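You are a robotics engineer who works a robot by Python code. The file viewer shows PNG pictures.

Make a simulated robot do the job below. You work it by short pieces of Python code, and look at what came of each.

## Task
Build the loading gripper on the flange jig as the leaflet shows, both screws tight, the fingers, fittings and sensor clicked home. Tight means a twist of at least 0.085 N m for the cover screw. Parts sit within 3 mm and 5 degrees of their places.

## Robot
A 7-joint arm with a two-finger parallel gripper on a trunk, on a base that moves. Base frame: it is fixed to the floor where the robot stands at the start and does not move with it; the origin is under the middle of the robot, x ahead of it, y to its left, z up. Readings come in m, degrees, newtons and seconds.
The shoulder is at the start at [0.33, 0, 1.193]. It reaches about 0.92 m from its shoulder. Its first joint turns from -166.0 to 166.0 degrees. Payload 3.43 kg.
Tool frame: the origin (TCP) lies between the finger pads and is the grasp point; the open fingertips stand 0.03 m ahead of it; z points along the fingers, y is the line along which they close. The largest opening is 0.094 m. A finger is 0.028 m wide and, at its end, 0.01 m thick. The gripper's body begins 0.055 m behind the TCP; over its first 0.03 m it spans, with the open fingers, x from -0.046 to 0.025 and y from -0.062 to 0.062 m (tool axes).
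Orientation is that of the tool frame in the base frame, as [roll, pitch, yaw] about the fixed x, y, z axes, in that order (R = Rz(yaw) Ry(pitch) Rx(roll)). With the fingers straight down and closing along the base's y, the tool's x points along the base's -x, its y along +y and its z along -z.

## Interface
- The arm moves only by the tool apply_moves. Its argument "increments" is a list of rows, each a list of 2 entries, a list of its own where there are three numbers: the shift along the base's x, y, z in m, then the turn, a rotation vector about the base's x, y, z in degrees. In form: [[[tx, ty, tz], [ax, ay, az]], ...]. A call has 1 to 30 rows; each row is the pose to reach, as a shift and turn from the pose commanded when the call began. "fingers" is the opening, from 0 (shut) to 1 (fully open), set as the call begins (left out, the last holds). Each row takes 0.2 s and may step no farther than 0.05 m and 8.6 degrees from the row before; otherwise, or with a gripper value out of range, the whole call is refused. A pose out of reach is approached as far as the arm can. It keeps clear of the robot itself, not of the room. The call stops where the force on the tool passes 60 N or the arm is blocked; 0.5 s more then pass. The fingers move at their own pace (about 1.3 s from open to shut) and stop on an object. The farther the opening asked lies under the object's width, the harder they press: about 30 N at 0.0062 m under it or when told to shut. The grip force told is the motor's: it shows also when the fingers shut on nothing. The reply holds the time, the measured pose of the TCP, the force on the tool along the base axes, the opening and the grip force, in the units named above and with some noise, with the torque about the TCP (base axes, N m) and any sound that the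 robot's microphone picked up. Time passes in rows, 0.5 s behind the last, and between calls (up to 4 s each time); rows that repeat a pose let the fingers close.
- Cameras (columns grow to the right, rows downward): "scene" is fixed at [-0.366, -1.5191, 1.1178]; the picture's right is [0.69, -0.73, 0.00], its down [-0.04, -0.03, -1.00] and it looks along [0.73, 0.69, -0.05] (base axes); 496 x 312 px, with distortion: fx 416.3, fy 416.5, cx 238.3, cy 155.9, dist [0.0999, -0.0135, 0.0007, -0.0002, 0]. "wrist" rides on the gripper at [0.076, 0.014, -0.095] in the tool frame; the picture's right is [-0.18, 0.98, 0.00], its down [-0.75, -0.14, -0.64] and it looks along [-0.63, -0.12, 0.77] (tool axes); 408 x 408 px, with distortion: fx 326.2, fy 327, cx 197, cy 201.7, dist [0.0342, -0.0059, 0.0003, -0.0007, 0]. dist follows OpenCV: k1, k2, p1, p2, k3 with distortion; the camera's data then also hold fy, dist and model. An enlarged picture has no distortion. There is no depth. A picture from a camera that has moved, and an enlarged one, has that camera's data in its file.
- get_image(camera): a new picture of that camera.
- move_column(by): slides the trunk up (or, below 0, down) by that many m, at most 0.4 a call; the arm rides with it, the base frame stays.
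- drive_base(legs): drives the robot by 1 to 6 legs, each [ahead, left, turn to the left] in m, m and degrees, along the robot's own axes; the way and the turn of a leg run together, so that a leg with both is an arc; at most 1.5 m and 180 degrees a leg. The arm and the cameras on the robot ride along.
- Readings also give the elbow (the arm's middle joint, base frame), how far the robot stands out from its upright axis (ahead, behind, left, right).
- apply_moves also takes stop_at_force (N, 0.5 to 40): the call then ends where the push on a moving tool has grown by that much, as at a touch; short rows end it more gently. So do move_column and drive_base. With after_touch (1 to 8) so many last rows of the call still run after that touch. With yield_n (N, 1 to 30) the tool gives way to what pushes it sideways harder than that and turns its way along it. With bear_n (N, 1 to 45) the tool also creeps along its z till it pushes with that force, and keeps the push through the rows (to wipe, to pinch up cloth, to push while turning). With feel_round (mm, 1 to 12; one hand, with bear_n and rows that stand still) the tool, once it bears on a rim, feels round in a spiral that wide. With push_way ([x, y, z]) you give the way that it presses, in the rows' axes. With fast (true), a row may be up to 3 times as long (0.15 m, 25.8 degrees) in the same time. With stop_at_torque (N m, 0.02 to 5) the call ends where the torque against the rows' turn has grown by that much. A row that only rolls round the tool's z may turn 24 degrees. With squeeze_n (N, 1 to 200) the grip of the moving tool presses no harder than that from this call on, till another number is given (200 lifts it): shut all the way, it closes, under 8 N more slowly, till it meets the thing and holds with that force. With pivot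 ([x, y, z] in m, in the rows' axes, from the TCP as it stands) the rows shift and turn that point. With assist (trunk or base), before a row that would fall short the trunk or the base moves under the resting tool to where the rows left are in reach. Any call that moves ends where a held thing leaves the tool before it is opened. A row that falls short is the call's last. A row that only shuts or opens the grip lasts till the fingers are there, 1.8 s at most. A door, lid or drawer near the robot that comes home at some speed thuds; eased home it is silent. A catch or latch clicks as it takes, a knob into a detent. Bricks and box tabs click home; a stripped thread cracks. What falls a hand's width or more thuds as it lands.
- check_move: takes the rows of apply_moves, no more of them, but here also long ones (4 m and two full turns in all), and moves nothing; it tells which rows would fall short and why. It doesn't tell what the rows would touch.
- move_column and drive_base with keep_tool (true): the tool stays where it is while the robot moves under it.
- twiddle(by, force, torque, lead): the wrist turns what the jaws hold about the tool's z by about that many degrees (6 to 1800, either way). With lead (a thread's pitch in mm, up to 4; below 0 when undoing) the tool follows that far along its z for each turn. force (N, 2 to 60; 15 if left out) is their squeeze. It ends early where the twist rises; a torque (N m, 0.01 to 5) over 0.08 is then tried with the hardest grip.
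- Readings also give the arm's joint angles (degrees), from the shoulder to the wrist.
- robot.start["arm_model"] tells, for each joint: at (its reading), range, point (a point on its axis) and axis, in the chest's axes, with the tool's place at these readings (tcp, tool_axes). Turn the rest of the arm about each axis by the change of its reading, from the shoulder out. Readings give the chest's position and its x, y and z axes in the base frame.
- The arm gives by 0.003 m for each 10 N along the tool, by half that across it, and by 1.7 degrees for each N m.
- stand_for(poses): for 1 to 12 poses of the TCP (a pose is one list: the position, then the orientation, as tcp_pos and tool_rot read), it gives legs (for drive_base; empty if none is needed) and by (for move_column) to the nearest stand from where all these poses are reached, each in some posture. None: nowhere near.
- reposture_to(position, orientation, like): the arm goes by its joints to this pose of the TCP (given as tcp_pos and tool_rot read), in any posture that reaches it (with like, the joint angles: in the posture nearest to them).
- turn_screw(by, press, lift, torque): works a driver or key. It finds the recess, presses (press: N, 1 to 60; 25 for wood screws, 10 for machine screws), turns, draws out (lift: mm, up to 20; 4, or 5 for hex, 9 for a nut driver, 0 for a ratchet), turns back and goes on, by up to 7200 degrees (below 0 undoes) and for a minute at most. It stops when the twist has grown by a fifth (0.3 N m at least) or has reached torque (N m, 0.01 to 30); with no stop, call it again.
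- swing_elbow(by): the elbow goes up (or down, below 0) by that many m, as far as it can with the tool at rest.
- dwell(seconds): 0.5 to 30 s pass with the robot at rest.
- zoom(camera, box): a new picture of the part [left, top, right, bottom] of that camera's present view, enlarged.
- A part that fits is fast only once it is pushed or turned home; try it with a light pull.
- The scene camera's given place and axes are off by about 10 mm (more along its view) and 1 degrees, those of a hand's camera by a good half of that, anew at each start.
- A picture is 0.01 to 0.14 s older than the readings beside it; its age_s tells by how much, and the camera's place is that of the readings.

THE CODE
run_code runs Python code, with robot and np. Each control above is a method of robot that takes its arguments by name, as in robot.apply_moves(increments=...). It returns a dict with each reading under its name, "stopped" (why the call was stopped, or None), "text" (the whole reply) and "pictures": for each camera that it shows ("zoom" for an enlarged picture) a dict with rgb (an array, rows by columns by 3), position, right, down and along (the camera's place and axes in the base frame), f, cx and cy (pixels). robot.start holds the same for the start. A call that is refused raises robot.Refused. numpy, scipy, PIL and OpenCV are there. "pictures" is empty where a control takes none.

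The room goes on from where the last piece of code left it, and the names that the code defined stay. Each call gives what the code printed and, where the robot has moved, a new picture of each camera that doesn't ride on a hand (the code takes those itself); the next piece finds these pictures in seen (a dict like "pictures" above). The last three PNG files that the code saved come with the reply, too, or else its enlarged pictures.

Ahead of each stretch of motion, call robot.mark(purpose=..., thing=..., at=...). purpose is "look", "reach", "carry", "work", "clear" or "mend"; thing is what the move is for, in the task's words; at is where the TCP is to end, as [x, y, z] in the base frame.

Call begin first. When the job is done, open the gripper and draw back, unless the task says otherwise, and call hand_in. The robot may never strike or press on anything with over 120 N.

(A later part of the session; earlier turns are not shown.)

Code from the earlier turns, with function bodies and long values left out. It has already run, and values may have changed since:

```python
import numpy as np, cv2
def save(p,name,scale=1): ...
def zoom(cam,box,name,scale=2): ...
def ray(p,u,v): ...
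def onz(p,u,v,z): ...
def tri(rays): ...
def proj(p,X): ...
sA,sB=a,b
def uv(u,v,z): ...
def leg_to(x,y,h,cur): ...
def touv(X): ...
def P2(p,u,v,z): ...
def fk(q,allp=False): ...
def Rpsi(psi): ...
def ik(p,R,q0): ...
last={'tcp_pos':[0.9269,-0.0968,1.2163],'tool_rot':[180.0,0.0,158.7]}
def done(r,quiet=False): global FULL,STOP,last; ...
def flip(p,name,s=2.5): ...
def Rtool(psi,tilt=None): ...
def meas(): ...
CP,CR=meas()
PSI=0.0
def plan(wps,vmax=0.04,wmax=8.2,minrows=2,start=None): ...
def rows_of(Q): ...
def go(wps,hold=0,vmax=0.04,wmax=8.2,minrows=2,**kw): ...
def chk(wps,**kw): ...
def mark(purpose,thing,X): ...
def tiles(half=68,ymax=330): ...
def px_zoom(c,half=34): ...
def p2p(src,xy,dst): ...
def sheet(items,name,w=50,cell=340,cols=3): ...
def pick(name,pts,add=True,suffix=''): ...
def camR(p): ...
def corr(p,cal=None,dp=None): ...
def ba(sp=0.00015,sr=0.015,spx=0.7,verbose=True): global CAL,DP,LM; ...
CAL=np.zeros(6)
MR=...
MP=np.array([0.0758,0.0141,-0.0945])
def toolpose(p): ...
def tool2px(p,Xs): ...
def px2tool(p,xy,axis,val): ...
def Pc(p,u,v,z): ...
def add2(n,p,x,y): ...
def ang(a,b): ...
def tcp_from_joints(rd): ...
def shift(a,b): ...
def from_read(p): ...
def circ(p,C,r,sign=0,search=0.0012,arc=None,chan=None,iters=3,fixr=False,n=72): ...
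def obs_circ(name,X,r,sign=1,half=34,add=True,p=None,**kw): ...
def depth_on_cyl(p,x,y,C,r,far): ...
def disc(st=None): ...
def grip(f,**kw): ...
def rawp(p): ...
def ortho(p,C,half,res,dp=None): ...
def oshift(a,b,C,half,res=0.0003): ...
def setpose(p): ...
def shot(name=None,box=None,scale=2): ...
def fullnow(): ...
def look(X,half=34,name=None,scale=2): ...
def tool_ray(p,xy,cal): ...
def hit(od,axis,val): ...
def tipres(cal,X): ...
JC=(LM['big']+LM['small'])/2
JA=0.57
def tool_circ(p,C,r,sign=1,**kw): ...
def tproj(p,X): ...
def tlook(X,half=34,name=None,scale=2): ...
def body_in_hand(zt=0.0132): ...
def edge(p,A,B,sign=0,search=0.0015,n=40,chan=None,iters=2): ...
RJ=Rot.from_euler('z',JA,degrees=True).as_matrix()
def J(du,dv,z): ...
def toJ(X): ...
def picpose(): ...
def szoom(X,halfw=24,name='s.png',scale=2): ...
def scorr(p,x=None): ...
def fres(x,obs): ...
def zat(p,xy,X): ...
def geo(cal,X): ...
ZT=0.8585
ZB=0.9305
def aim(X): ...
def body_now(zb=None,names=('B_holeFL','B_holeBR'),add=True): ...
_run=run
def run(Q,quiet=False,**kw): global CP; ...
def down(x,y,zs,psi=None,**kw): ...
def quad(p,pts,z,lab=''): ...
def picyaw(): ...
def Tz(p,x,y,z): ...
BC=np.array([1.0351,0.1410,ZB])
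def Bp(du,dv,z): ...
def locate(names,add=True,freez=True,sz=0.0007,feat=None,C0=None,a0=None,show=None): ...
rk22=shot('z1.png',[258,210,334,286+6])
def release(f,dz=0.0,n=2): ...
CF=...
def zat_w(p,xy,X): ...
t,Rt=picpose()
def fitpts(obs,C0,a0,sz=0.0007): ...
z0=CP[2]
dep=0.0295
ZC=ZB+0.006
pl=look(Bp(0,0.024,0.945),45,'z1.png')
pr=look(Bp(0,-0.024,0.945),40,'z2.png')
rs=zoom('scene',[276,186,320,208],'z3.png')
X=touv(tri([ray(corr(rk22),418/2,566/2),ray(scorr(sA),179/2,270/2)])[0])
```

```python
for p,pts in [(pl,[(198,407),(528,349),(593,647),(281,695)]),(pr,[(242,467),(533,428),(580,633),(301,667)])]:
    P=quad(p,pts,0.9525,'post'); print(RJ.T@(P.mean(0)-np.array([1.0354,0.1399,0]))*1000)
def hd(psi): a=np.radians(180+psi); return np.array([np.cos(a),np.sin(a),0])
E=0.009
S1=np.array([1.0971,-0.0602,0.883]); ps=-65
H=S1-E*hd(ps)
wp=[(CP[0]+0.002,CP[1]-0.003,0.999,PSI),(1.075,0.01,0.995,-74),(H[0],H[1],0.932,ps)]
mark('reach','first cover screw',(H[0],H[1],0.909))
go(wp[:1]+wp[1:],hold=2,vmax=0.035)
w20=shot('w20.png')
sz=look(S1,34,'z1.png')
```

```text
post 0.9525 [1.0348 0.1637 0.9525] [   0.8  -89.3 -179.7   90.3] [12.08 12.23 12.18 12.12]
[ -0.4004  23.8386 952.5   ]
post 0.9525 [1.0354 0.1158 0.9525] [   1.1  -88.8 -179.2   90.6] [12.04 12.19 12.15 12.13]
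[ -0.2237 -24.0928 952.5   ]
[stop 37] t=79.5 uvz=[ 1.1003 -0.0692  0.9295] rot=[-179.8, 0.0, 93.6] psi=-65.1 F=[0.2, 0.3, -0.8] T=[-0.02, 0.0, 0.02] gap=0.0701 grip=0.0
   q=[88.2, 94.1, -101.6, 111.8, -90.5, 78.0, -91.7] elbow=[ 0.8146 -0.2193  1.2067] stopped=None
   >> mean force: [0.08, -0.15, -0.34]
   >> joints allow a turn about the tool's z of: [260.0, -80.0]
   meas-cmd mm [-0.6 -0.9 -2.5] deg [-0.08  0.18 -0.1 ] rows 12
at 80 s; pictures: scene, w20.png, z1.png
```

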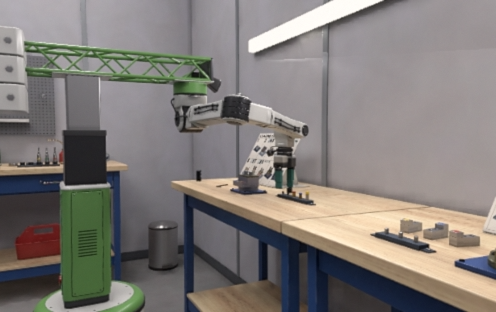

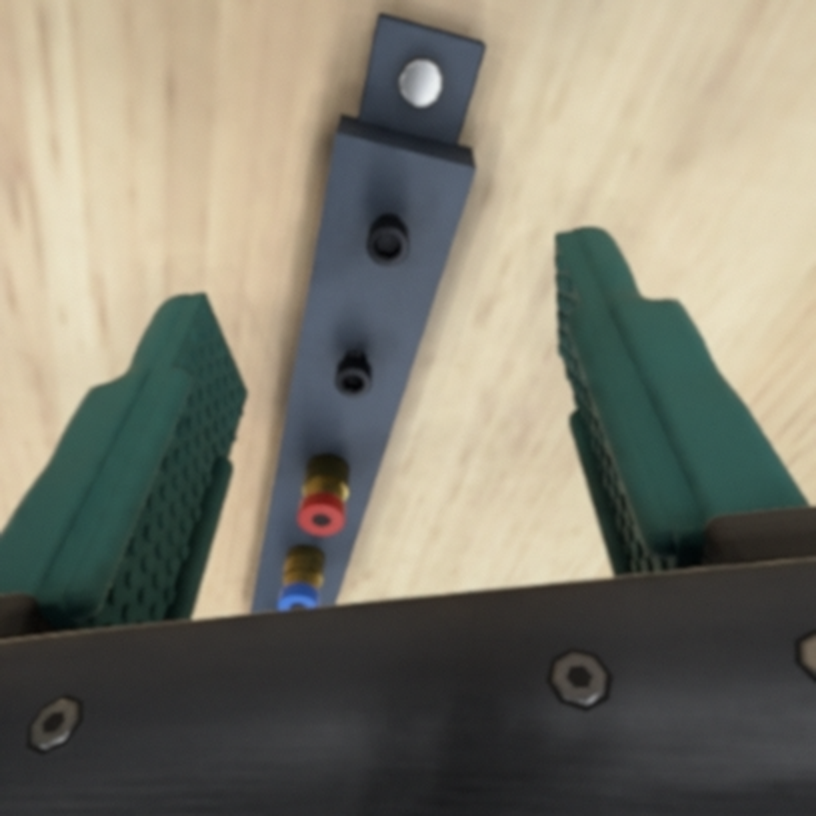

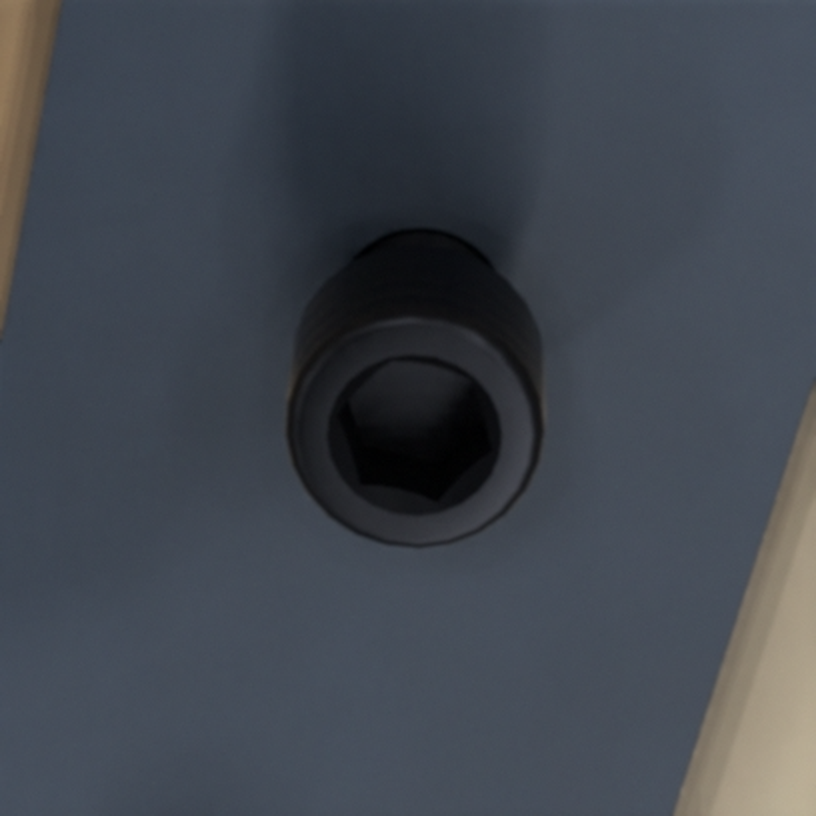

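```python
X,e=tri([ray(corr(sz),415/2-.25,435/2-.25),ray(corr(rk22),418/2-.25,566/2-.25),ray(scorr(rs),156/2-.25,187/2-.25)]); S1=touv(X); print(S1,e)
c,r_,e=circ(sz,S1,0.0033,1,search=0.0005); print(c,r_,e)
print('head z',[zat(rs,q,S1) for q in [(156,187),(156,217),(156,243)]])
s2=look((1.0975,-0.100,0.883),34,'z1.png'); s3=look((1.098,-0.140,0.89),34,'z2.png'); s4=look((1.098,-0.18,0.89),34,'z3.png')
print(circ(s2,(1.0975,-0.100,S1[2]),0.0033,1,search=0.001))
```

```text
[ 1.0972 -0.0607  0.883 ] [0.0006, 0.0004, 0.0003]
[ 1.0976 -0.0613  0.883 ] 0.003255158941372658 5.016891183444512e-06
head z [(np.float64(0.8831), -0.31), (np.float64(0.8776), -0.29), (np.float64(0.8728), -0.27)]
(array([ 1.098 , -0.1013,  0.883 ]), np.float64(0.0032446010016253107), np.float64(7.675729319975403e-06))
at 80 s; pictures: z1.png, z2.png, z3.png
```

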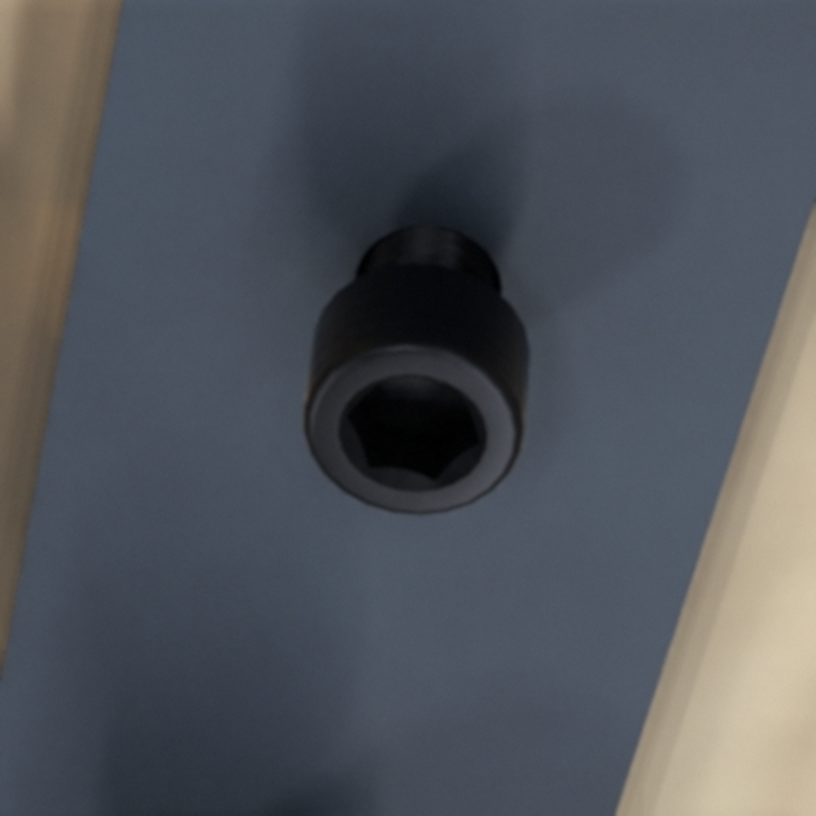

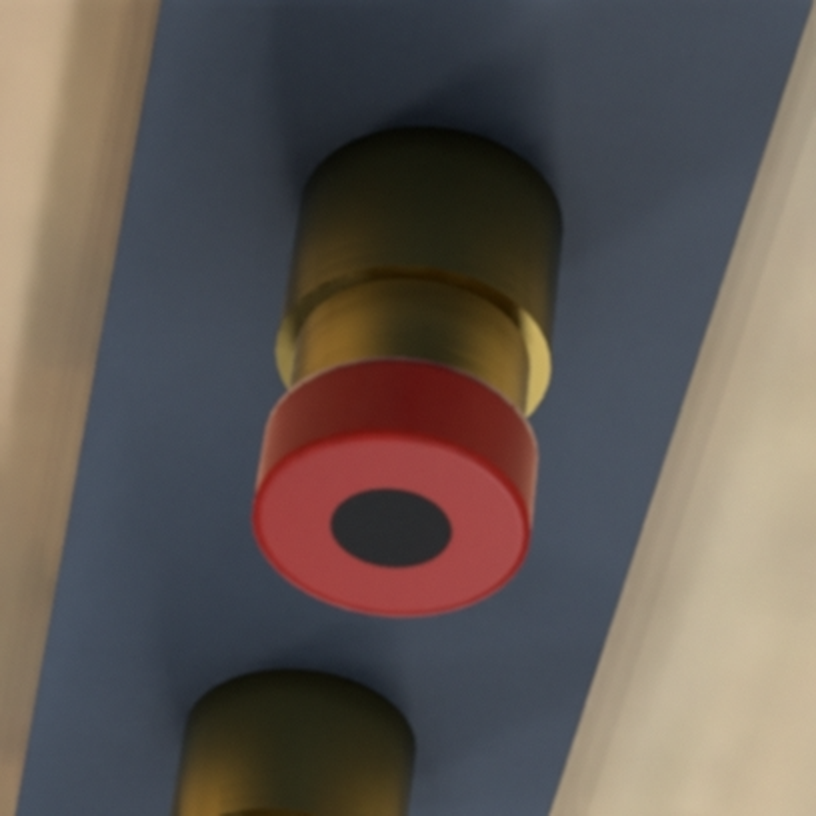

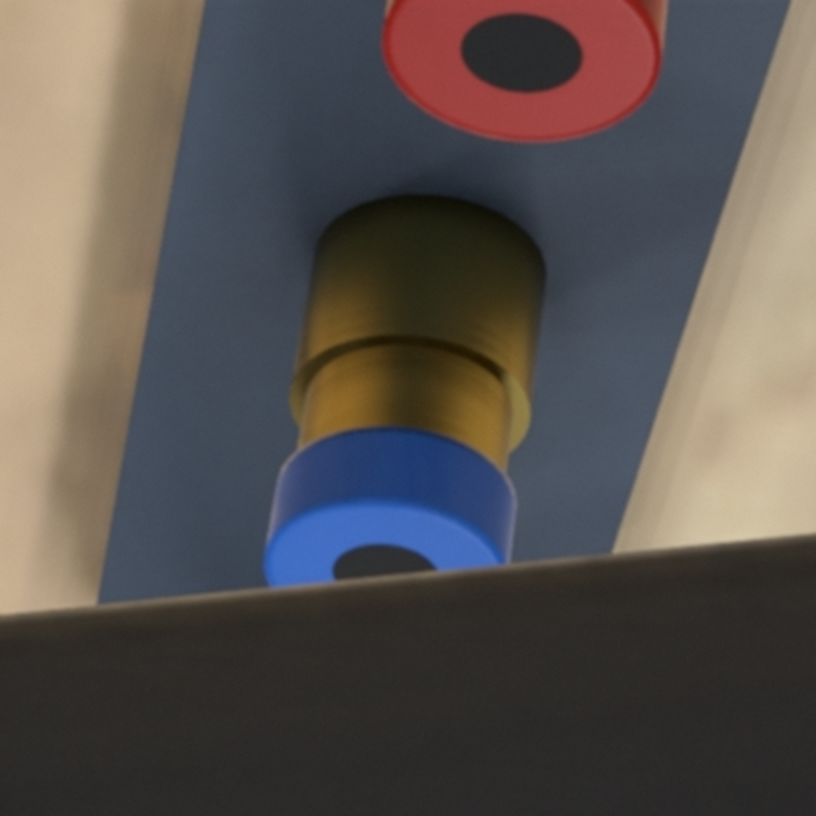

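```python
E=0.0085; TIP=0.0313
S1=np.array([1.0976,-0.0613,0.883]); S2=np.array([1.098,-0.1013,0.883])
T=aim(S1-E*hd(PSI)+[0,0,0.0245])
mark('reach','first cover screw',T)
go([(T[0],T[1],T[2]+0.010,PSI),(T[0],T[1],T[2],PSI)],vmax=0.008,fingers=0.2,hold=1)
sz=look(S1,34,'z1.png'); c,r_,e=circ(sz,S1,0.00325,1,search=0.0012); t,Rt=picpose(); print(c,r_,e,'in tool',Rt.T@(c-t)*1000)
```

```text
[stop 38] t=81.0 uvz=[ 1.101  -0.0677  0.9089] rot=[-180.0, -0.1, 93.9] psi=-64.8 F=[-0.2, 0.3, -0.7] T=[0.04, -0.02, 0.02] gap=0.019 grip=0.1
   q=[87.6, 92.2, -103.7, 110.8, -92.7, 76.5, -91.8] elbow=[ 0.8209 -0.2177  1.1921] stopped=None
   >> joints allow a turn about the tool's z of: [260.0, -80.0]
   meas-cmd mm [-1.1  0.3 -0.6] deg [0.09 0.04 0.2 ] rows 6
[ 1.0965 -0.0611  0.883 ] 0.003280455512560826 6.763959822259458e-06 in tool [ 8.1222 -0.8058 25.7406]
at 81 s; pictures: scene, z1.png
```

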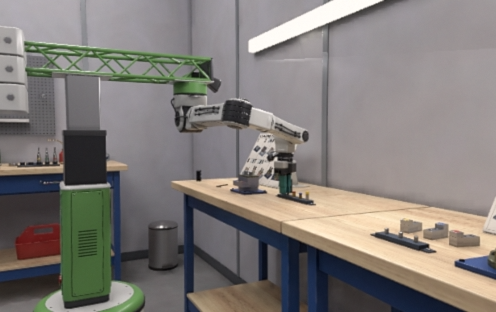

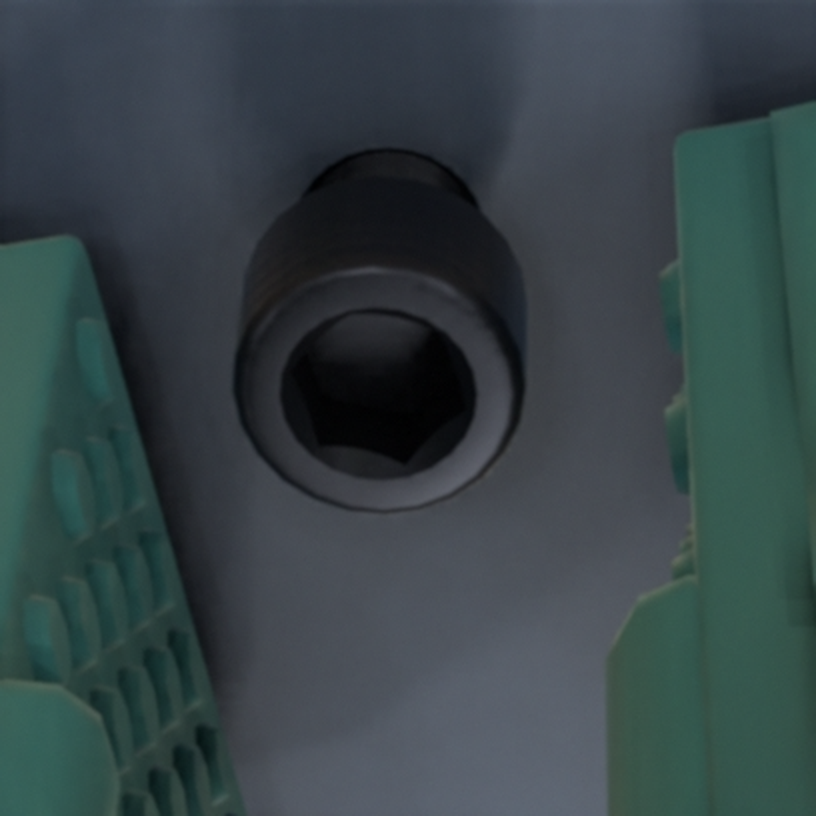

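```python
def tooldir(v): return picpose()[1]@np.array(v)
d=tooldir([0,-0.0006,0])
run([[CP[0]+d[0],CP[1]+d[1],CP[2],PSI,0,0,0]]*5,fingers=0.0)
def head_in_hand(x=E,z=0.0247,name='z1.png',r0=0.00325):
    p=tlook((x,0,z+0.004),34,name); c,r_,e=tool_circ(p,(x,0,z),r0,1,search=0.0009)
    o=MP+MR@CAL[:3]; c2=o+(c-o)*r0/r_
    print('head top',np.round(c*1000,2),'r',round(r_*1000,3),'e',round(e*1000,3),'scaled',np.round(c2*1000,2)); return c,c2,p
hc=head_in_hand()
```

```text
[stop 39] t=82.8 uvz=[ 1.1016 -0.0695  0.9079] rot=[-180.0, -0.1, 93.9] psi=-64.8 F=[0.4, -0.3, 0.1] T=[0.02, 0.02, 0.01] gap=0.0086 grip=29.9
   q=[87.7, 92.2, -103.7, 110.9, -92.7, 76.4, -91.7] elbow=[ 0.8209 -0.2177  1.1921] stopped=None
   >> mean force: [0.24, 0.42, 0.0]
   >> joints allow a turn about the tool's z of: [260.0, -80.0]
   meas-cmd mm [ 0.  -1.3 -1.6] deg [0.09 0.04 0.2 ] rows 5
head top [ 7.8  -0.14 24.7 ] r 3.267 e 0.01 scaled [ 8.15 -0.04 24.1 ]
at 83 s; pictures: scene, z1.png
```

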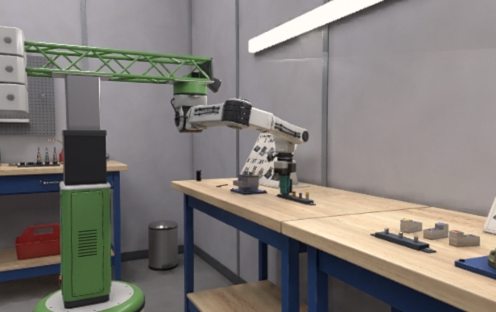

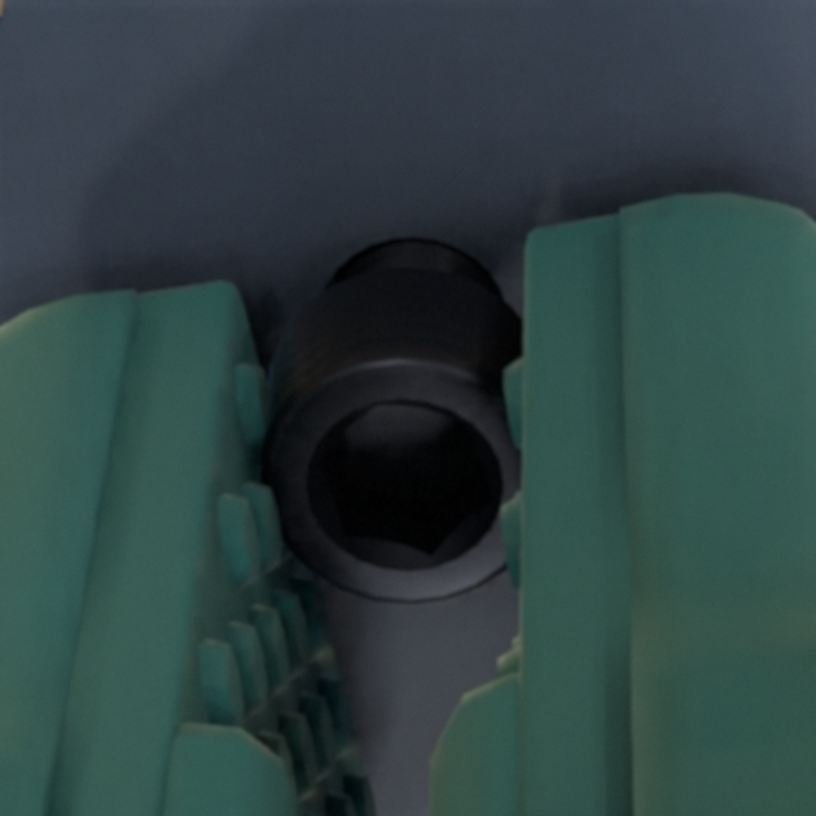

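```python
HBR=Bp(0.019,-0.04,ZC); ps=17
H=HBR-0.008*hd(ps)
wp=[(CP[0],CP[1],0.935,PSI),(1.092,-0.04,0.985,-45),(H[0]+0.004,H[1]-0.025,1.0,8),(H[0],H[1],0.990,ps)]
mark('carry','first cover screw',(H[0],H[1],0.975))
chk(wp,vmax=0.03)
go(wp,hold=2,vmax=0.03)
w21=shot('w21.png'); hc=head_in_hand(0.008,0.0244)
s=szoom((HBR[0],HBR[1],0.945),16,'s.png')
```

```text
14 rows: every row is in reach
[stop 40] t=86.2 uvz=[1.062  0.1028 0.9891] rot=[179.9, -0.1, 175.7] psi=-343.0 F=[-0.5, 0.1, -0.8] T=[-0.03, -0.01, 0.01] gap=0.0086 grip=30.4
   q=[72.4, 97.9, -93.3, 131.2, -86.1, 82.2, -138.6] elbow=[ 0.9152 -0.1888  1.2372] stopped=None
   >> mean force: [-0.24, 0.13, -0.26]
   >> joints allow a turn about the tool's z of: [310.0, -30.0]
   meas-cmd mm [-0.1 -0.7 -0.9] deg [ 0.07  0.12 -0.  ] rows 16
head top [ 8.36  0.76 24.4 ] r 3.075 e 0.167 scaled [ 4.67 -0.15 30.83]
at 86 s; pictures: scene, w21.png, z1.png, s.png
```

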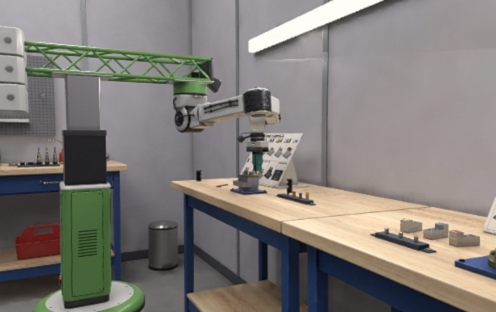

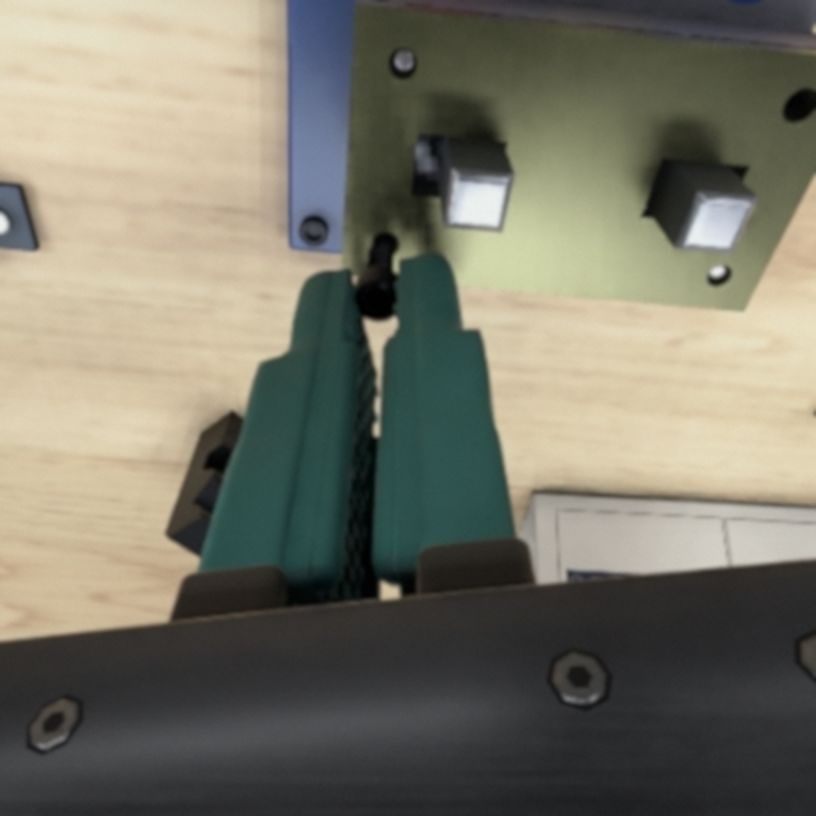

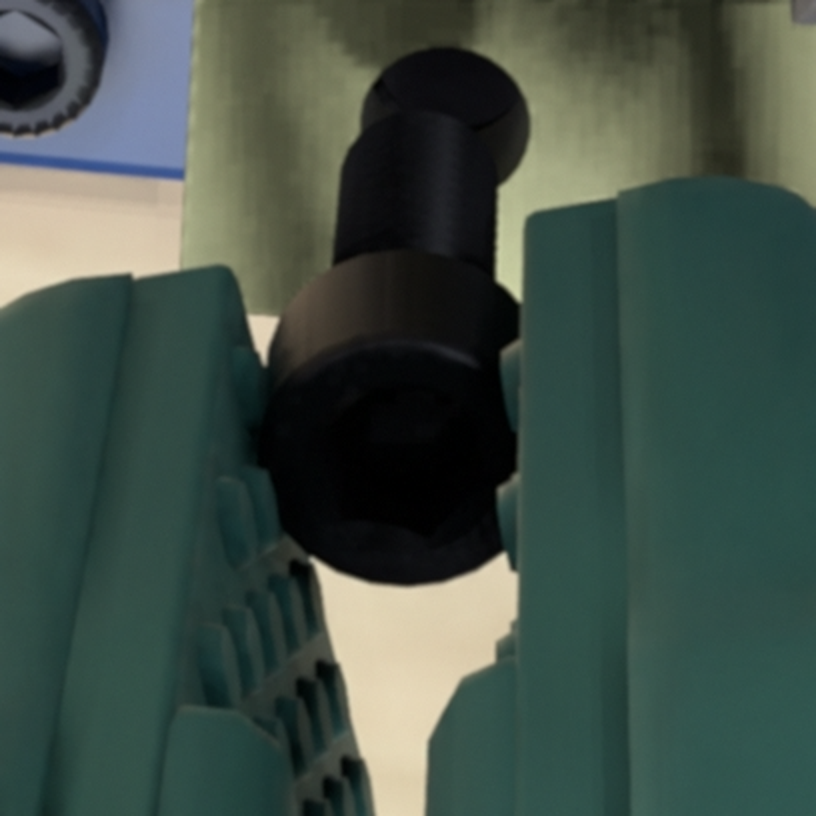

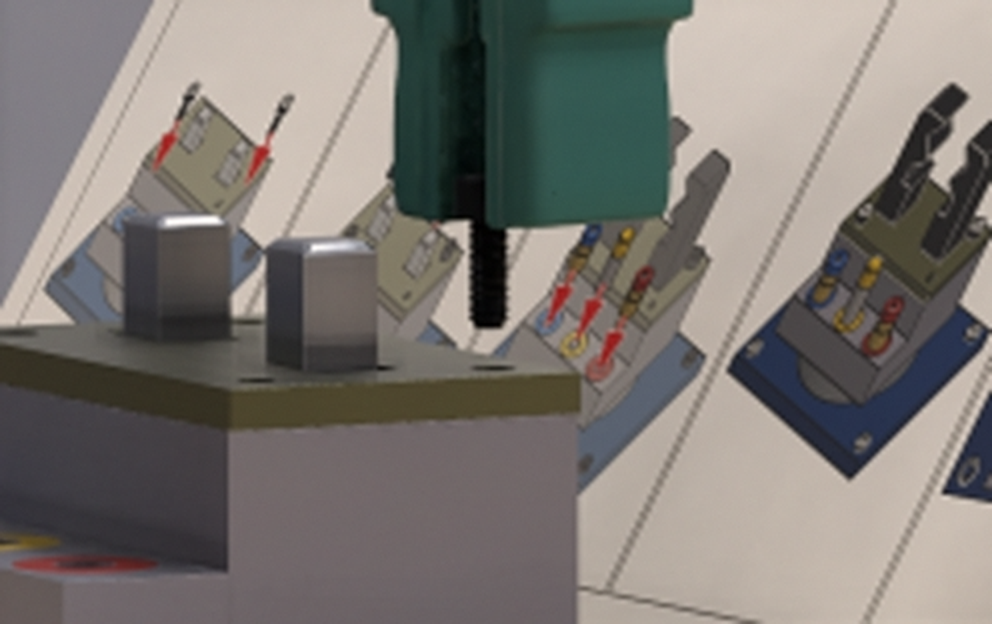

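```python
p=hc[2]; t,Rt=picpose()
C,r_,e=circ(p,HBR,0.0033,1,search=0.0015,arc=(95,290)); print('hole',C,r_,e)
cvn,cva=locate(['C_FR','C_FL'],add=False,feat={'C_FR':(-0.019,-0.04,0,0.0028),'C_FL':(-0.019,0.04,0,0.0033)},C0=np.r_[BC[:2],ZC],a0=JA,sz=0.002)
C,r_,e=circ(p,np.r_[C[:2],cvn[2]],0.0033,1,search=0.0005,arc=(95,290)); print('hole',C,r_,e, cvn+RJ@[0.019,-0.04,0])
print('hole in tool',Rt.T@(C-t)*1000)
print('tip edge',Tz(p,420,111,0.046)*1000,'sides',hit(tool_ray(p,(340/2,200/2),CAL),0,0.008)*1000,hit(tool_ray(p,(497/2,200/2),CAL),0,0.008)*1000)
print('head underside edge',Tz(p,405,251,0.0304)*1000,'far rim',Tz(p,408,584,0.0246)*1000)
print('scene: tip z',zat(s,(489,326),HBR),'hole',zat(s,(492,368),HBR),'head underside',zat(s,(489,220),HBR))
```

```text
hole [1.0551 0.1008 0.9365] 0.003313063030159036 4.506572999747453e-06
  C_FR: [1.0157 0.1007 0.9365] d=[-0.77 -0.07] r=1.64 e=0.095
  C_FL: [1.0162 0.1807 0.9365] d=[ 0.49 -0.12] r=3.29 e=0.007
  located [1.035  0.1406 0.9364] yaw -0.31 res px [-0.   0.2  0.  -0.2]
hole [1.0551 0.1008 0.9364] 0.0033154455947766144 4.506910676937716e-06 [1.0544 0.1008 0.9364]
hole in tool [ 6.3238  0.3738 52.8723]
tip edge [10.3505  0.3953 46.    ] sides [ 8.     -3.0645 44.6282] [ 8.      2.9181 42.5168]
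head underside edge [12.7613  0.8115 30.4   ] far rim [ 3.4386 -0.811  24.6   ]
scene: tip z (np.float64(0.9427), -0.41) hole (np.float64(0.9366), 0.02) head underside (np.float64(0.958), -0.42)
at 86 s; pictures: 325_zoom.png, 326_zoom.png
```

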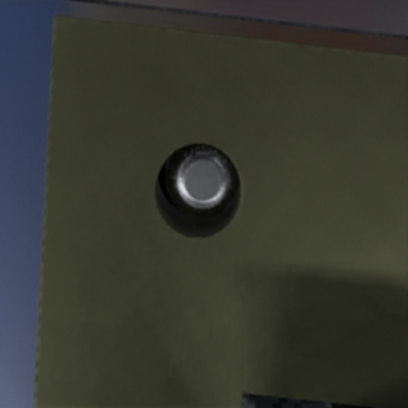

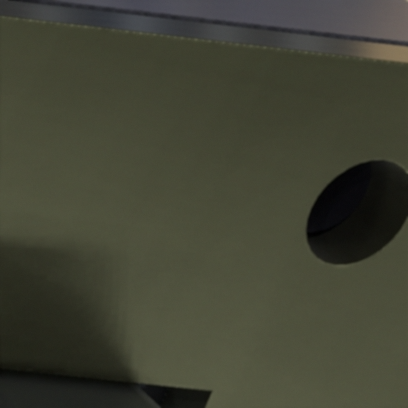

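```python
d=tooldir([-0.0012,0.00047,0]); z0=CP[2]
mark('carry','first cover screw',(CP[0],CP[1],z0-0.012))
r=down(CP[0]+d[0],CP[1]+d[1],z0-np.array([0.002,0.004,0.006,0.008,0.010,0.012,0.014,0.016,0.018]),stop_at_force=3)
print(picpose()[0], t[2]-picpose()[0][2])
p=tlook((0.008,0,0.032),34,'z1.png')
s=szoom((HBR[0],HBR[1],0.945),16,'s.png')
```

```text
[stop 41] t=88.9 uvz=[1.0632 0.1037 0.971 ] rot=[179.9, 0.0, 175.7] psi=-343.0 F=[0.2, -1.0, 0.8] T=[-0.03, 0.02, -0.03] gap=0.0086 grip=30.2
   q=[71.6, 96.5, -95.9, 131.0, -88.8, 81.3, -137.9] elbow=[ 0.9182 -0.1877  1.2241] stopped=stopped in row 9: the force on the tool changed by as much as was asked; the commanded pose now lies on the row's line, as far along as the tool got
   >> joints allow a turn about the tool's z of: [310.0, -30.0]
   >> stopped in row 9: the force on the tool changed by as much as was asked; the commanded pose now lies on the row's line, as far along as the tool got
   meas-cmd mm [ 0.  -0.7 -1. ] deg [ 0.1   0.03 -0.  ] rows 9
[1.063  0.1037 0.971 ] 0.01827771255522359
at 89 s; pictures: scene, z1.png, s.png
```

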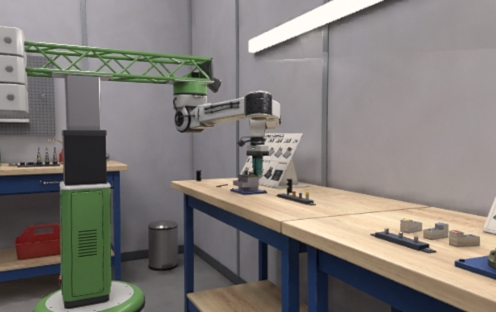

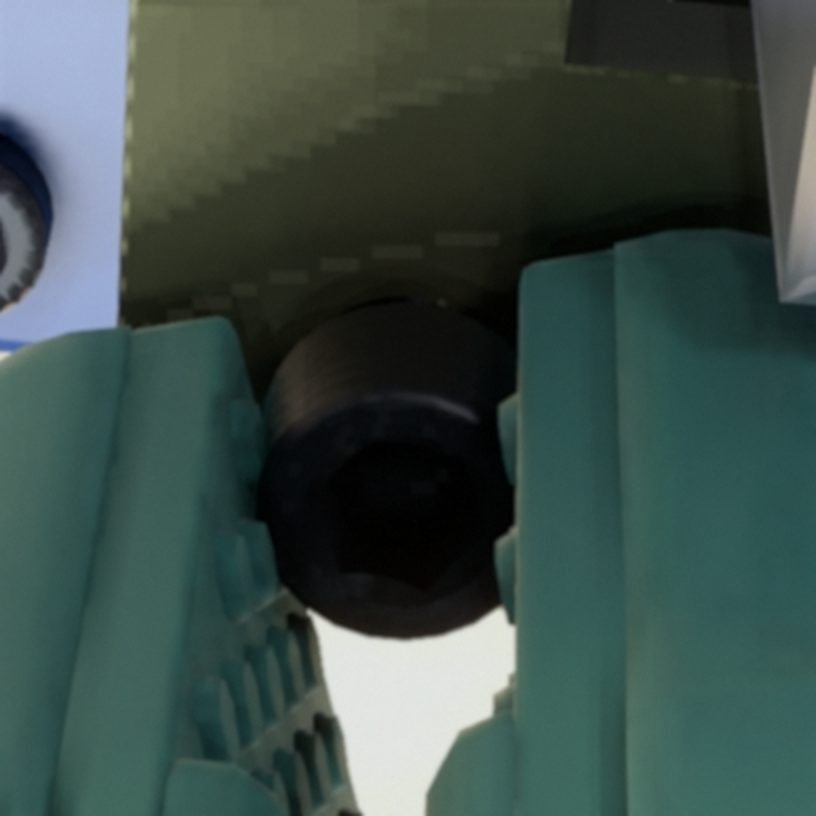

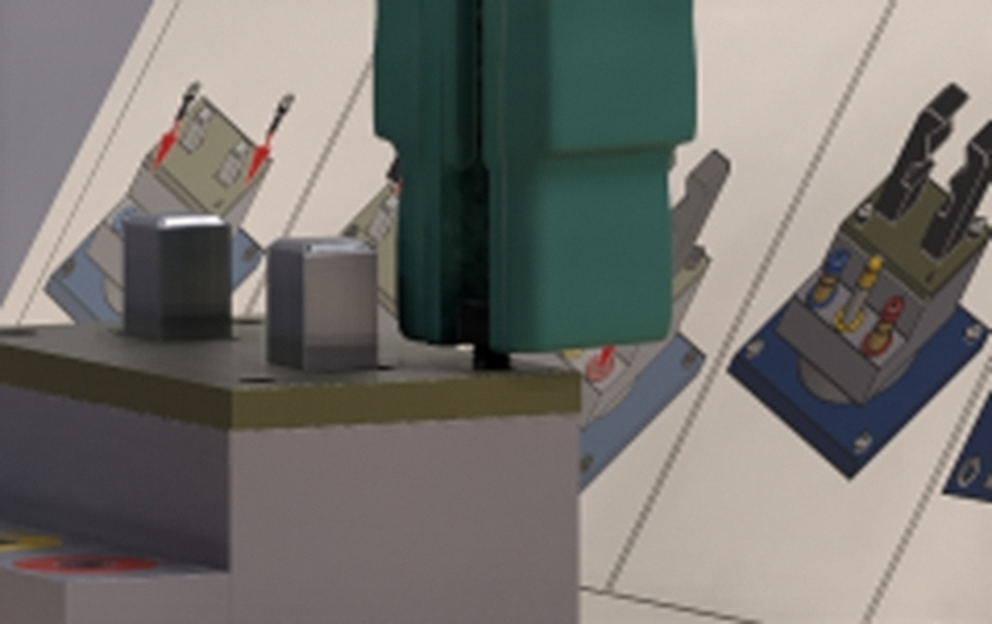

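```python
def arc(S,e0,e1,p0,p1,z0,z1,step=8.2,ease=True):
    L=abs(p1-p0)/step; n=max(2,int(np.ceil(L)))
    while True:
        w=np.minimum(1,np.minimum((np.arange(n)+0.9)/1.5,(n-np.arange(n)-0.3)/1.3)) if ease else np.ones(n)
        if w.sum()>=L: break
        n+=1
    Q=[]
    for f in np.cumsum(w)/w.sum():
        ps=p0+(p1-p0)*f; P=np.array(S)-(e0+(e1-e0)*f)*hd(ps); Q.append([P[0],P[1],z0+(z1-z0)*f,ps,0,0,0])
    return Q
SC=CP+0.0077*hd(PSI); print(SC,CP)
mark('work','first cover screw',CP)
r=run(arc(SC,0.0077,0.0077,PSI,-95,CP[2]-0.0004,CP[2]-0.0009),stop_at_torque=0.15)
p=tlook((0.008,0,0.032),50,'z1.png')
s=szoom((HBR[0],HBR[1],0.945),16,'s.png')
```

```text
[1.0558 0.1021 0.9719] [1.0632 0.1043 0.9719]
[stop 42] t=92.3 uvz=[1.0531 0.0947 0.9704] rot=[179.9, 0.3, 63.2] psi=-95.5 F=[-1.5, -3.4, 0.4] T=[-0.08, 0.1, 0.01] gap=0.0086 grip=29.7
   q=[74.2, 98.1, -96.2, 132.4, -88.3, 80.1, -26.9] elbow=[ 0.9027 -0.1946  1.2306] stopped=None
   >> joints allow a turn about the tool's z of: [200.0, -140.0]
   meas-cmd mm [-2.   0.3 -0.6] deg [-0.31 -0.07 -0.5 ] rows 15
at 92 s; pictures: scene, z1.png, s.png
```

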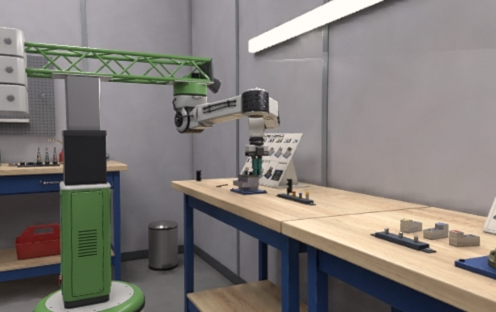

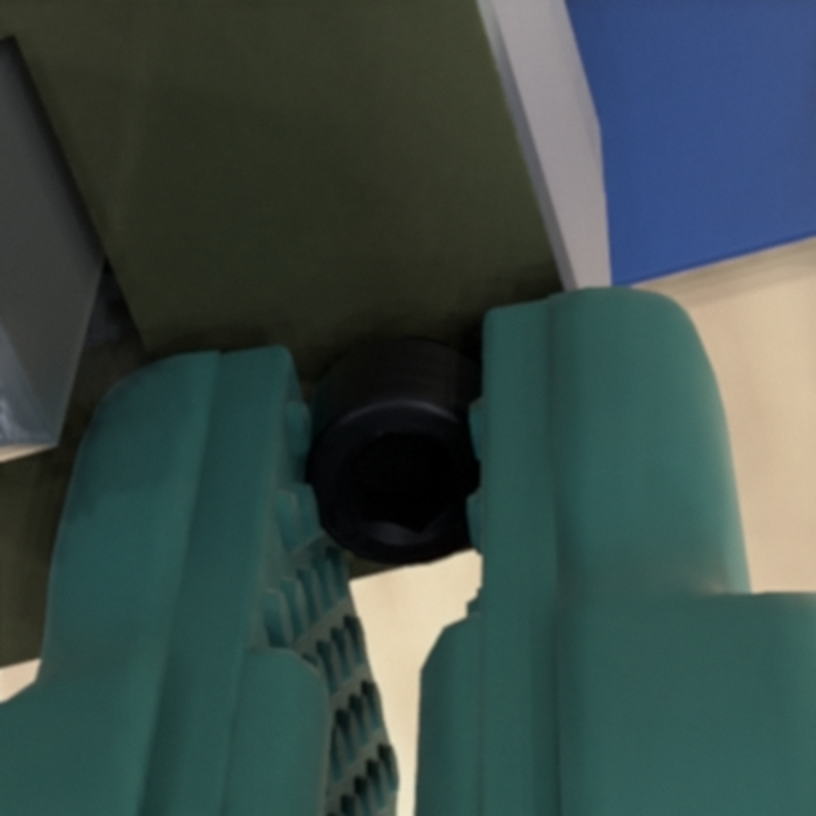

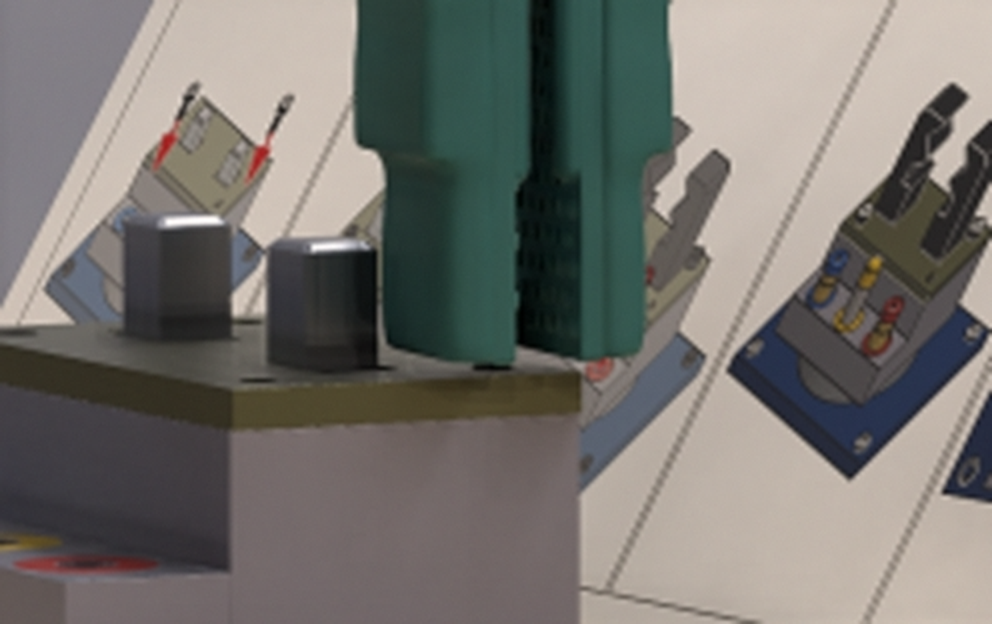

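```python
ZS=CP[2]+0.0005
SC=SC+np.array([-0.0003,-0.0005,0])
here=lambda: [np.r_[CP,PSI,0,0,0].tolist()]
t0=last['time_s']
Q=here()+arc(SC,0.0077,0.009,PSI,19,CP[2],ZS,step=16)
r=run(Q,fingers=0.158,fast=True); print(len(Q),r['time_s']-t0)
hc=head_in_hand(0.009,0.0247)
s=szoom((HBR[0],HBR[1],0.945),16,'s.png')
```

```text
[stop 43] t=94.9 uvz=[1.0637 0.1052 0.9701] rot=[179.8, 0.2, 177.8] psi=-340.9 F=[-0.4, -0.5, -0.2] T=[0.02, 0.0, 0.01] gap=0.0143 grip=0.1
   q=[71.7, 96.8, -95.7, 131.1, -88.6, 81.0, -140.1] elbow=[ 0.9203 -0.1884  1.2259] stopped=None
   >> joints allow a turn about the tool's z of: [310.0, -30.0]
   meas-cmd mm [-0.3  0.7 -1.4] deg [ 0.25 -0.12  0.1 ] rows 9
9 2.6000000000000085
head top [ 9.15 -0.16 24.7 ] r 3.546 e 0.146 scaled [14.5   1.26 15.25]
at 95 s; pictures: scene, z1.png, s.png
```

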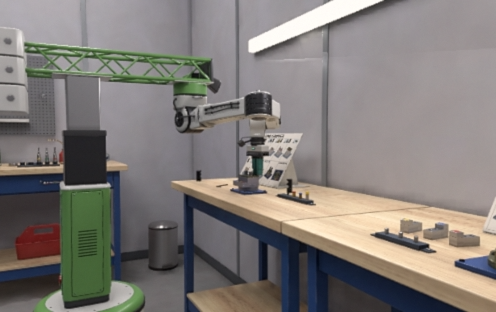

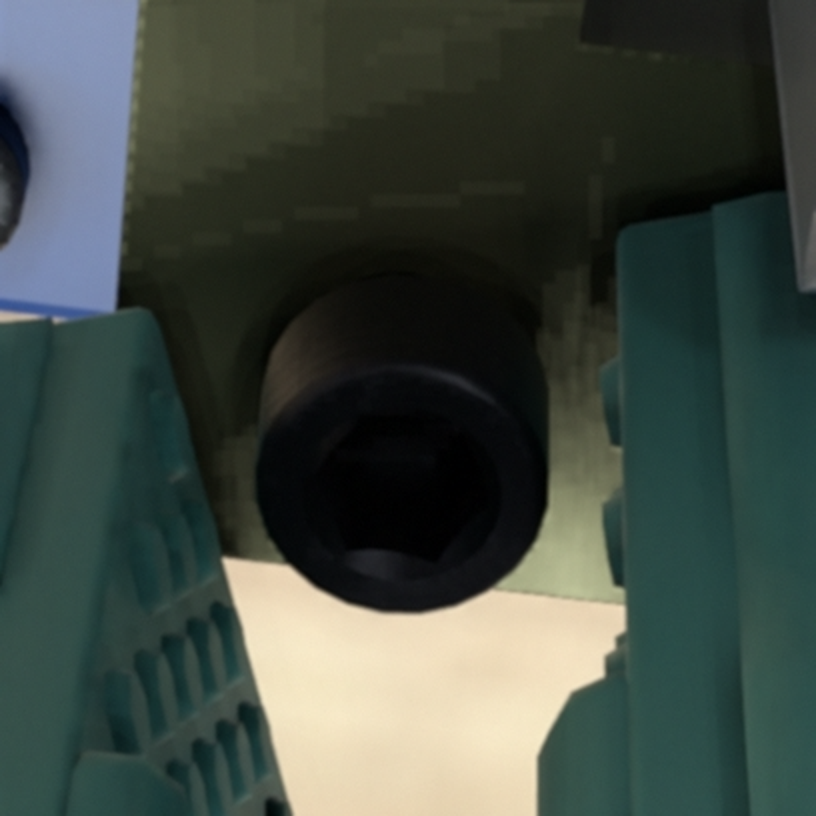

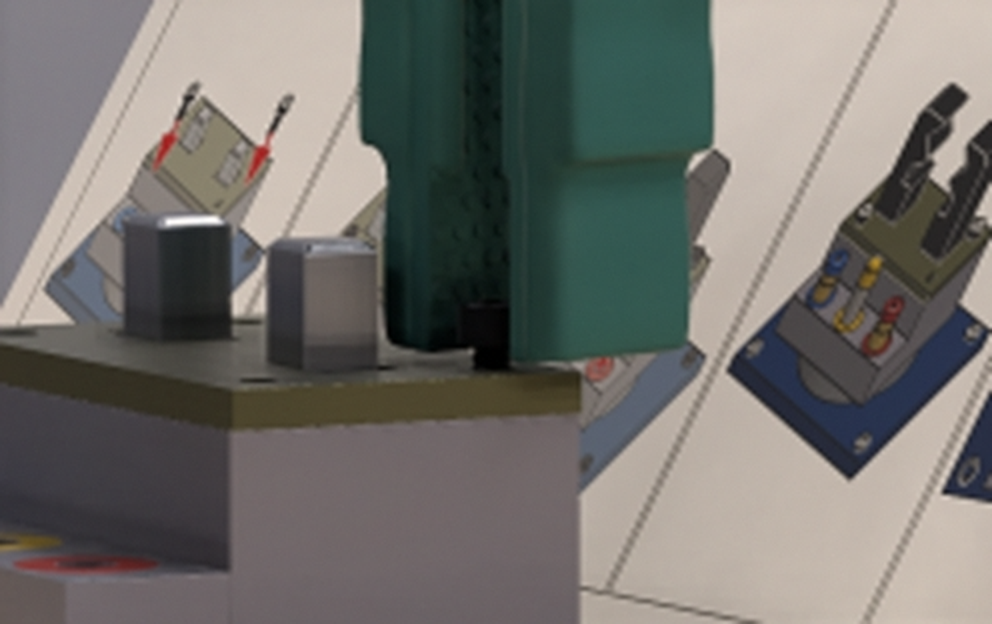

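```python
def screw_torque(r,e):
    F=touv(np.array(r['force'])); T=touv(np.array(r['ft_torque'])); arm=e*hd(PSI)
    return T[2]-np.cross(arm,F)[2]
def sync_after_stop():
    "after a stop the commanded pose lies where the tool got to"
    global CP,CR,PSI
    y=((last['tool_rot'][2]-158.7-PSI+180)%360)-180; PSI=PSI+y; CR=Rtool(PSI)
def turn(e,p1,lim=0.12,step=14,dz=-0.0003):
    global CP
    z0=CP[2]
    r=_run(here()+arc(SC,e,e,PSI,p1,CP[2],CP[2]+dz,step=step),quiet=True,fingers=0.0,fast=step>8.5,stop_at_torque=lim)
    if r['stopped']:
        sync_after_stop(); CP=np.r_[(SC-e*hd(PSI))[:2],z0+dz/2]
    print('turn: psi',round(PSI,1),'z',r['tcp_pos'][2],'F',np.round(touv(np.array(r['force'])),1),'Tz',r['ft_torque'][2],'about screw',round(screw_torque(r,e),3),'gap',r['finger_gap'],'t',r['time_s'],r['stopped'],[l for l in r['text'].split('\n') if 'sound' in l or 'click' in l])
    return r
def back(e,p1,z):
    r=_run(here()+arc(SC,e,e,PSI,p1,CP[2],z,step=18),quiet=True,fingers=0.158,fast=True)
    print('  back: z',r['tcp_pos'][2],'F',np.round(touv(np.array(r['force'])),1),'gap',r['finger_gap'],'t',r['time_s'],r['stopped'])
    return r
crops=[]
def scrop(X):
    c=proj(scorr(seen['scene']),uv(*X))[0]
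    p=robot.zoom(camera='scene',box=[float(c[0]-12),float(c[1]-7.5),float(c[0]+12),float(c[1]+7.5)])['pictures']['zoom']; crops.append(p); return p
def showcrops(X,name,n=6):
    sheet([(str(i),p,proj(scorr(p),uv(*X))[0]) for i,p in list(enumerate(crops))[-n:]],name,w=42)
XH=np.r_[HBR[:2],0.942]; scrop(XH)
for i in range(3):
    r=turn(0.009,-99)
    if r['stopped']: break
    back(0.009,19,ZS); scrop(XH)
showcrops(XH,'s.png')
hc=head_in_hand(0.009,0.0255)
```

```text
turn: psi -99.0 z 0.9698 F [-1.2 -0.2 -3.2] Tz 0.02 about screw 0.01 gap 0.0087 t 98.5 None []
  back: z 0.9712 F [ 0.2 -0.   0.1] gap 0.0147 t 101.0 None
turn: psi -99.0 z 0.9719 F [-0.5 -1.1  4.7] Tz 0.0 about screw -0.003 gap 0.0087 t 104.6 None []
  back: z 0.9705 F [-0.5 -1.   0.5] gap 0.0145 t 107.7 None
turn: psi -99.0 z 0.9716 F [-0.9 -1.5  1.1] Tz 0.04 about screw 0.034 gap 0.0087 t 110.8 None []
  back: z 0.9706 F [ 0.1 -0.6 -0.7] gap 0.0148 t 113.5 None
head top [ 9.03 -0.37 25.5 ] r 3.927 e 0.094 scaled [20.11  2.61  5.82]
at 114 s; pictures: scene, s.png, z1.png
```

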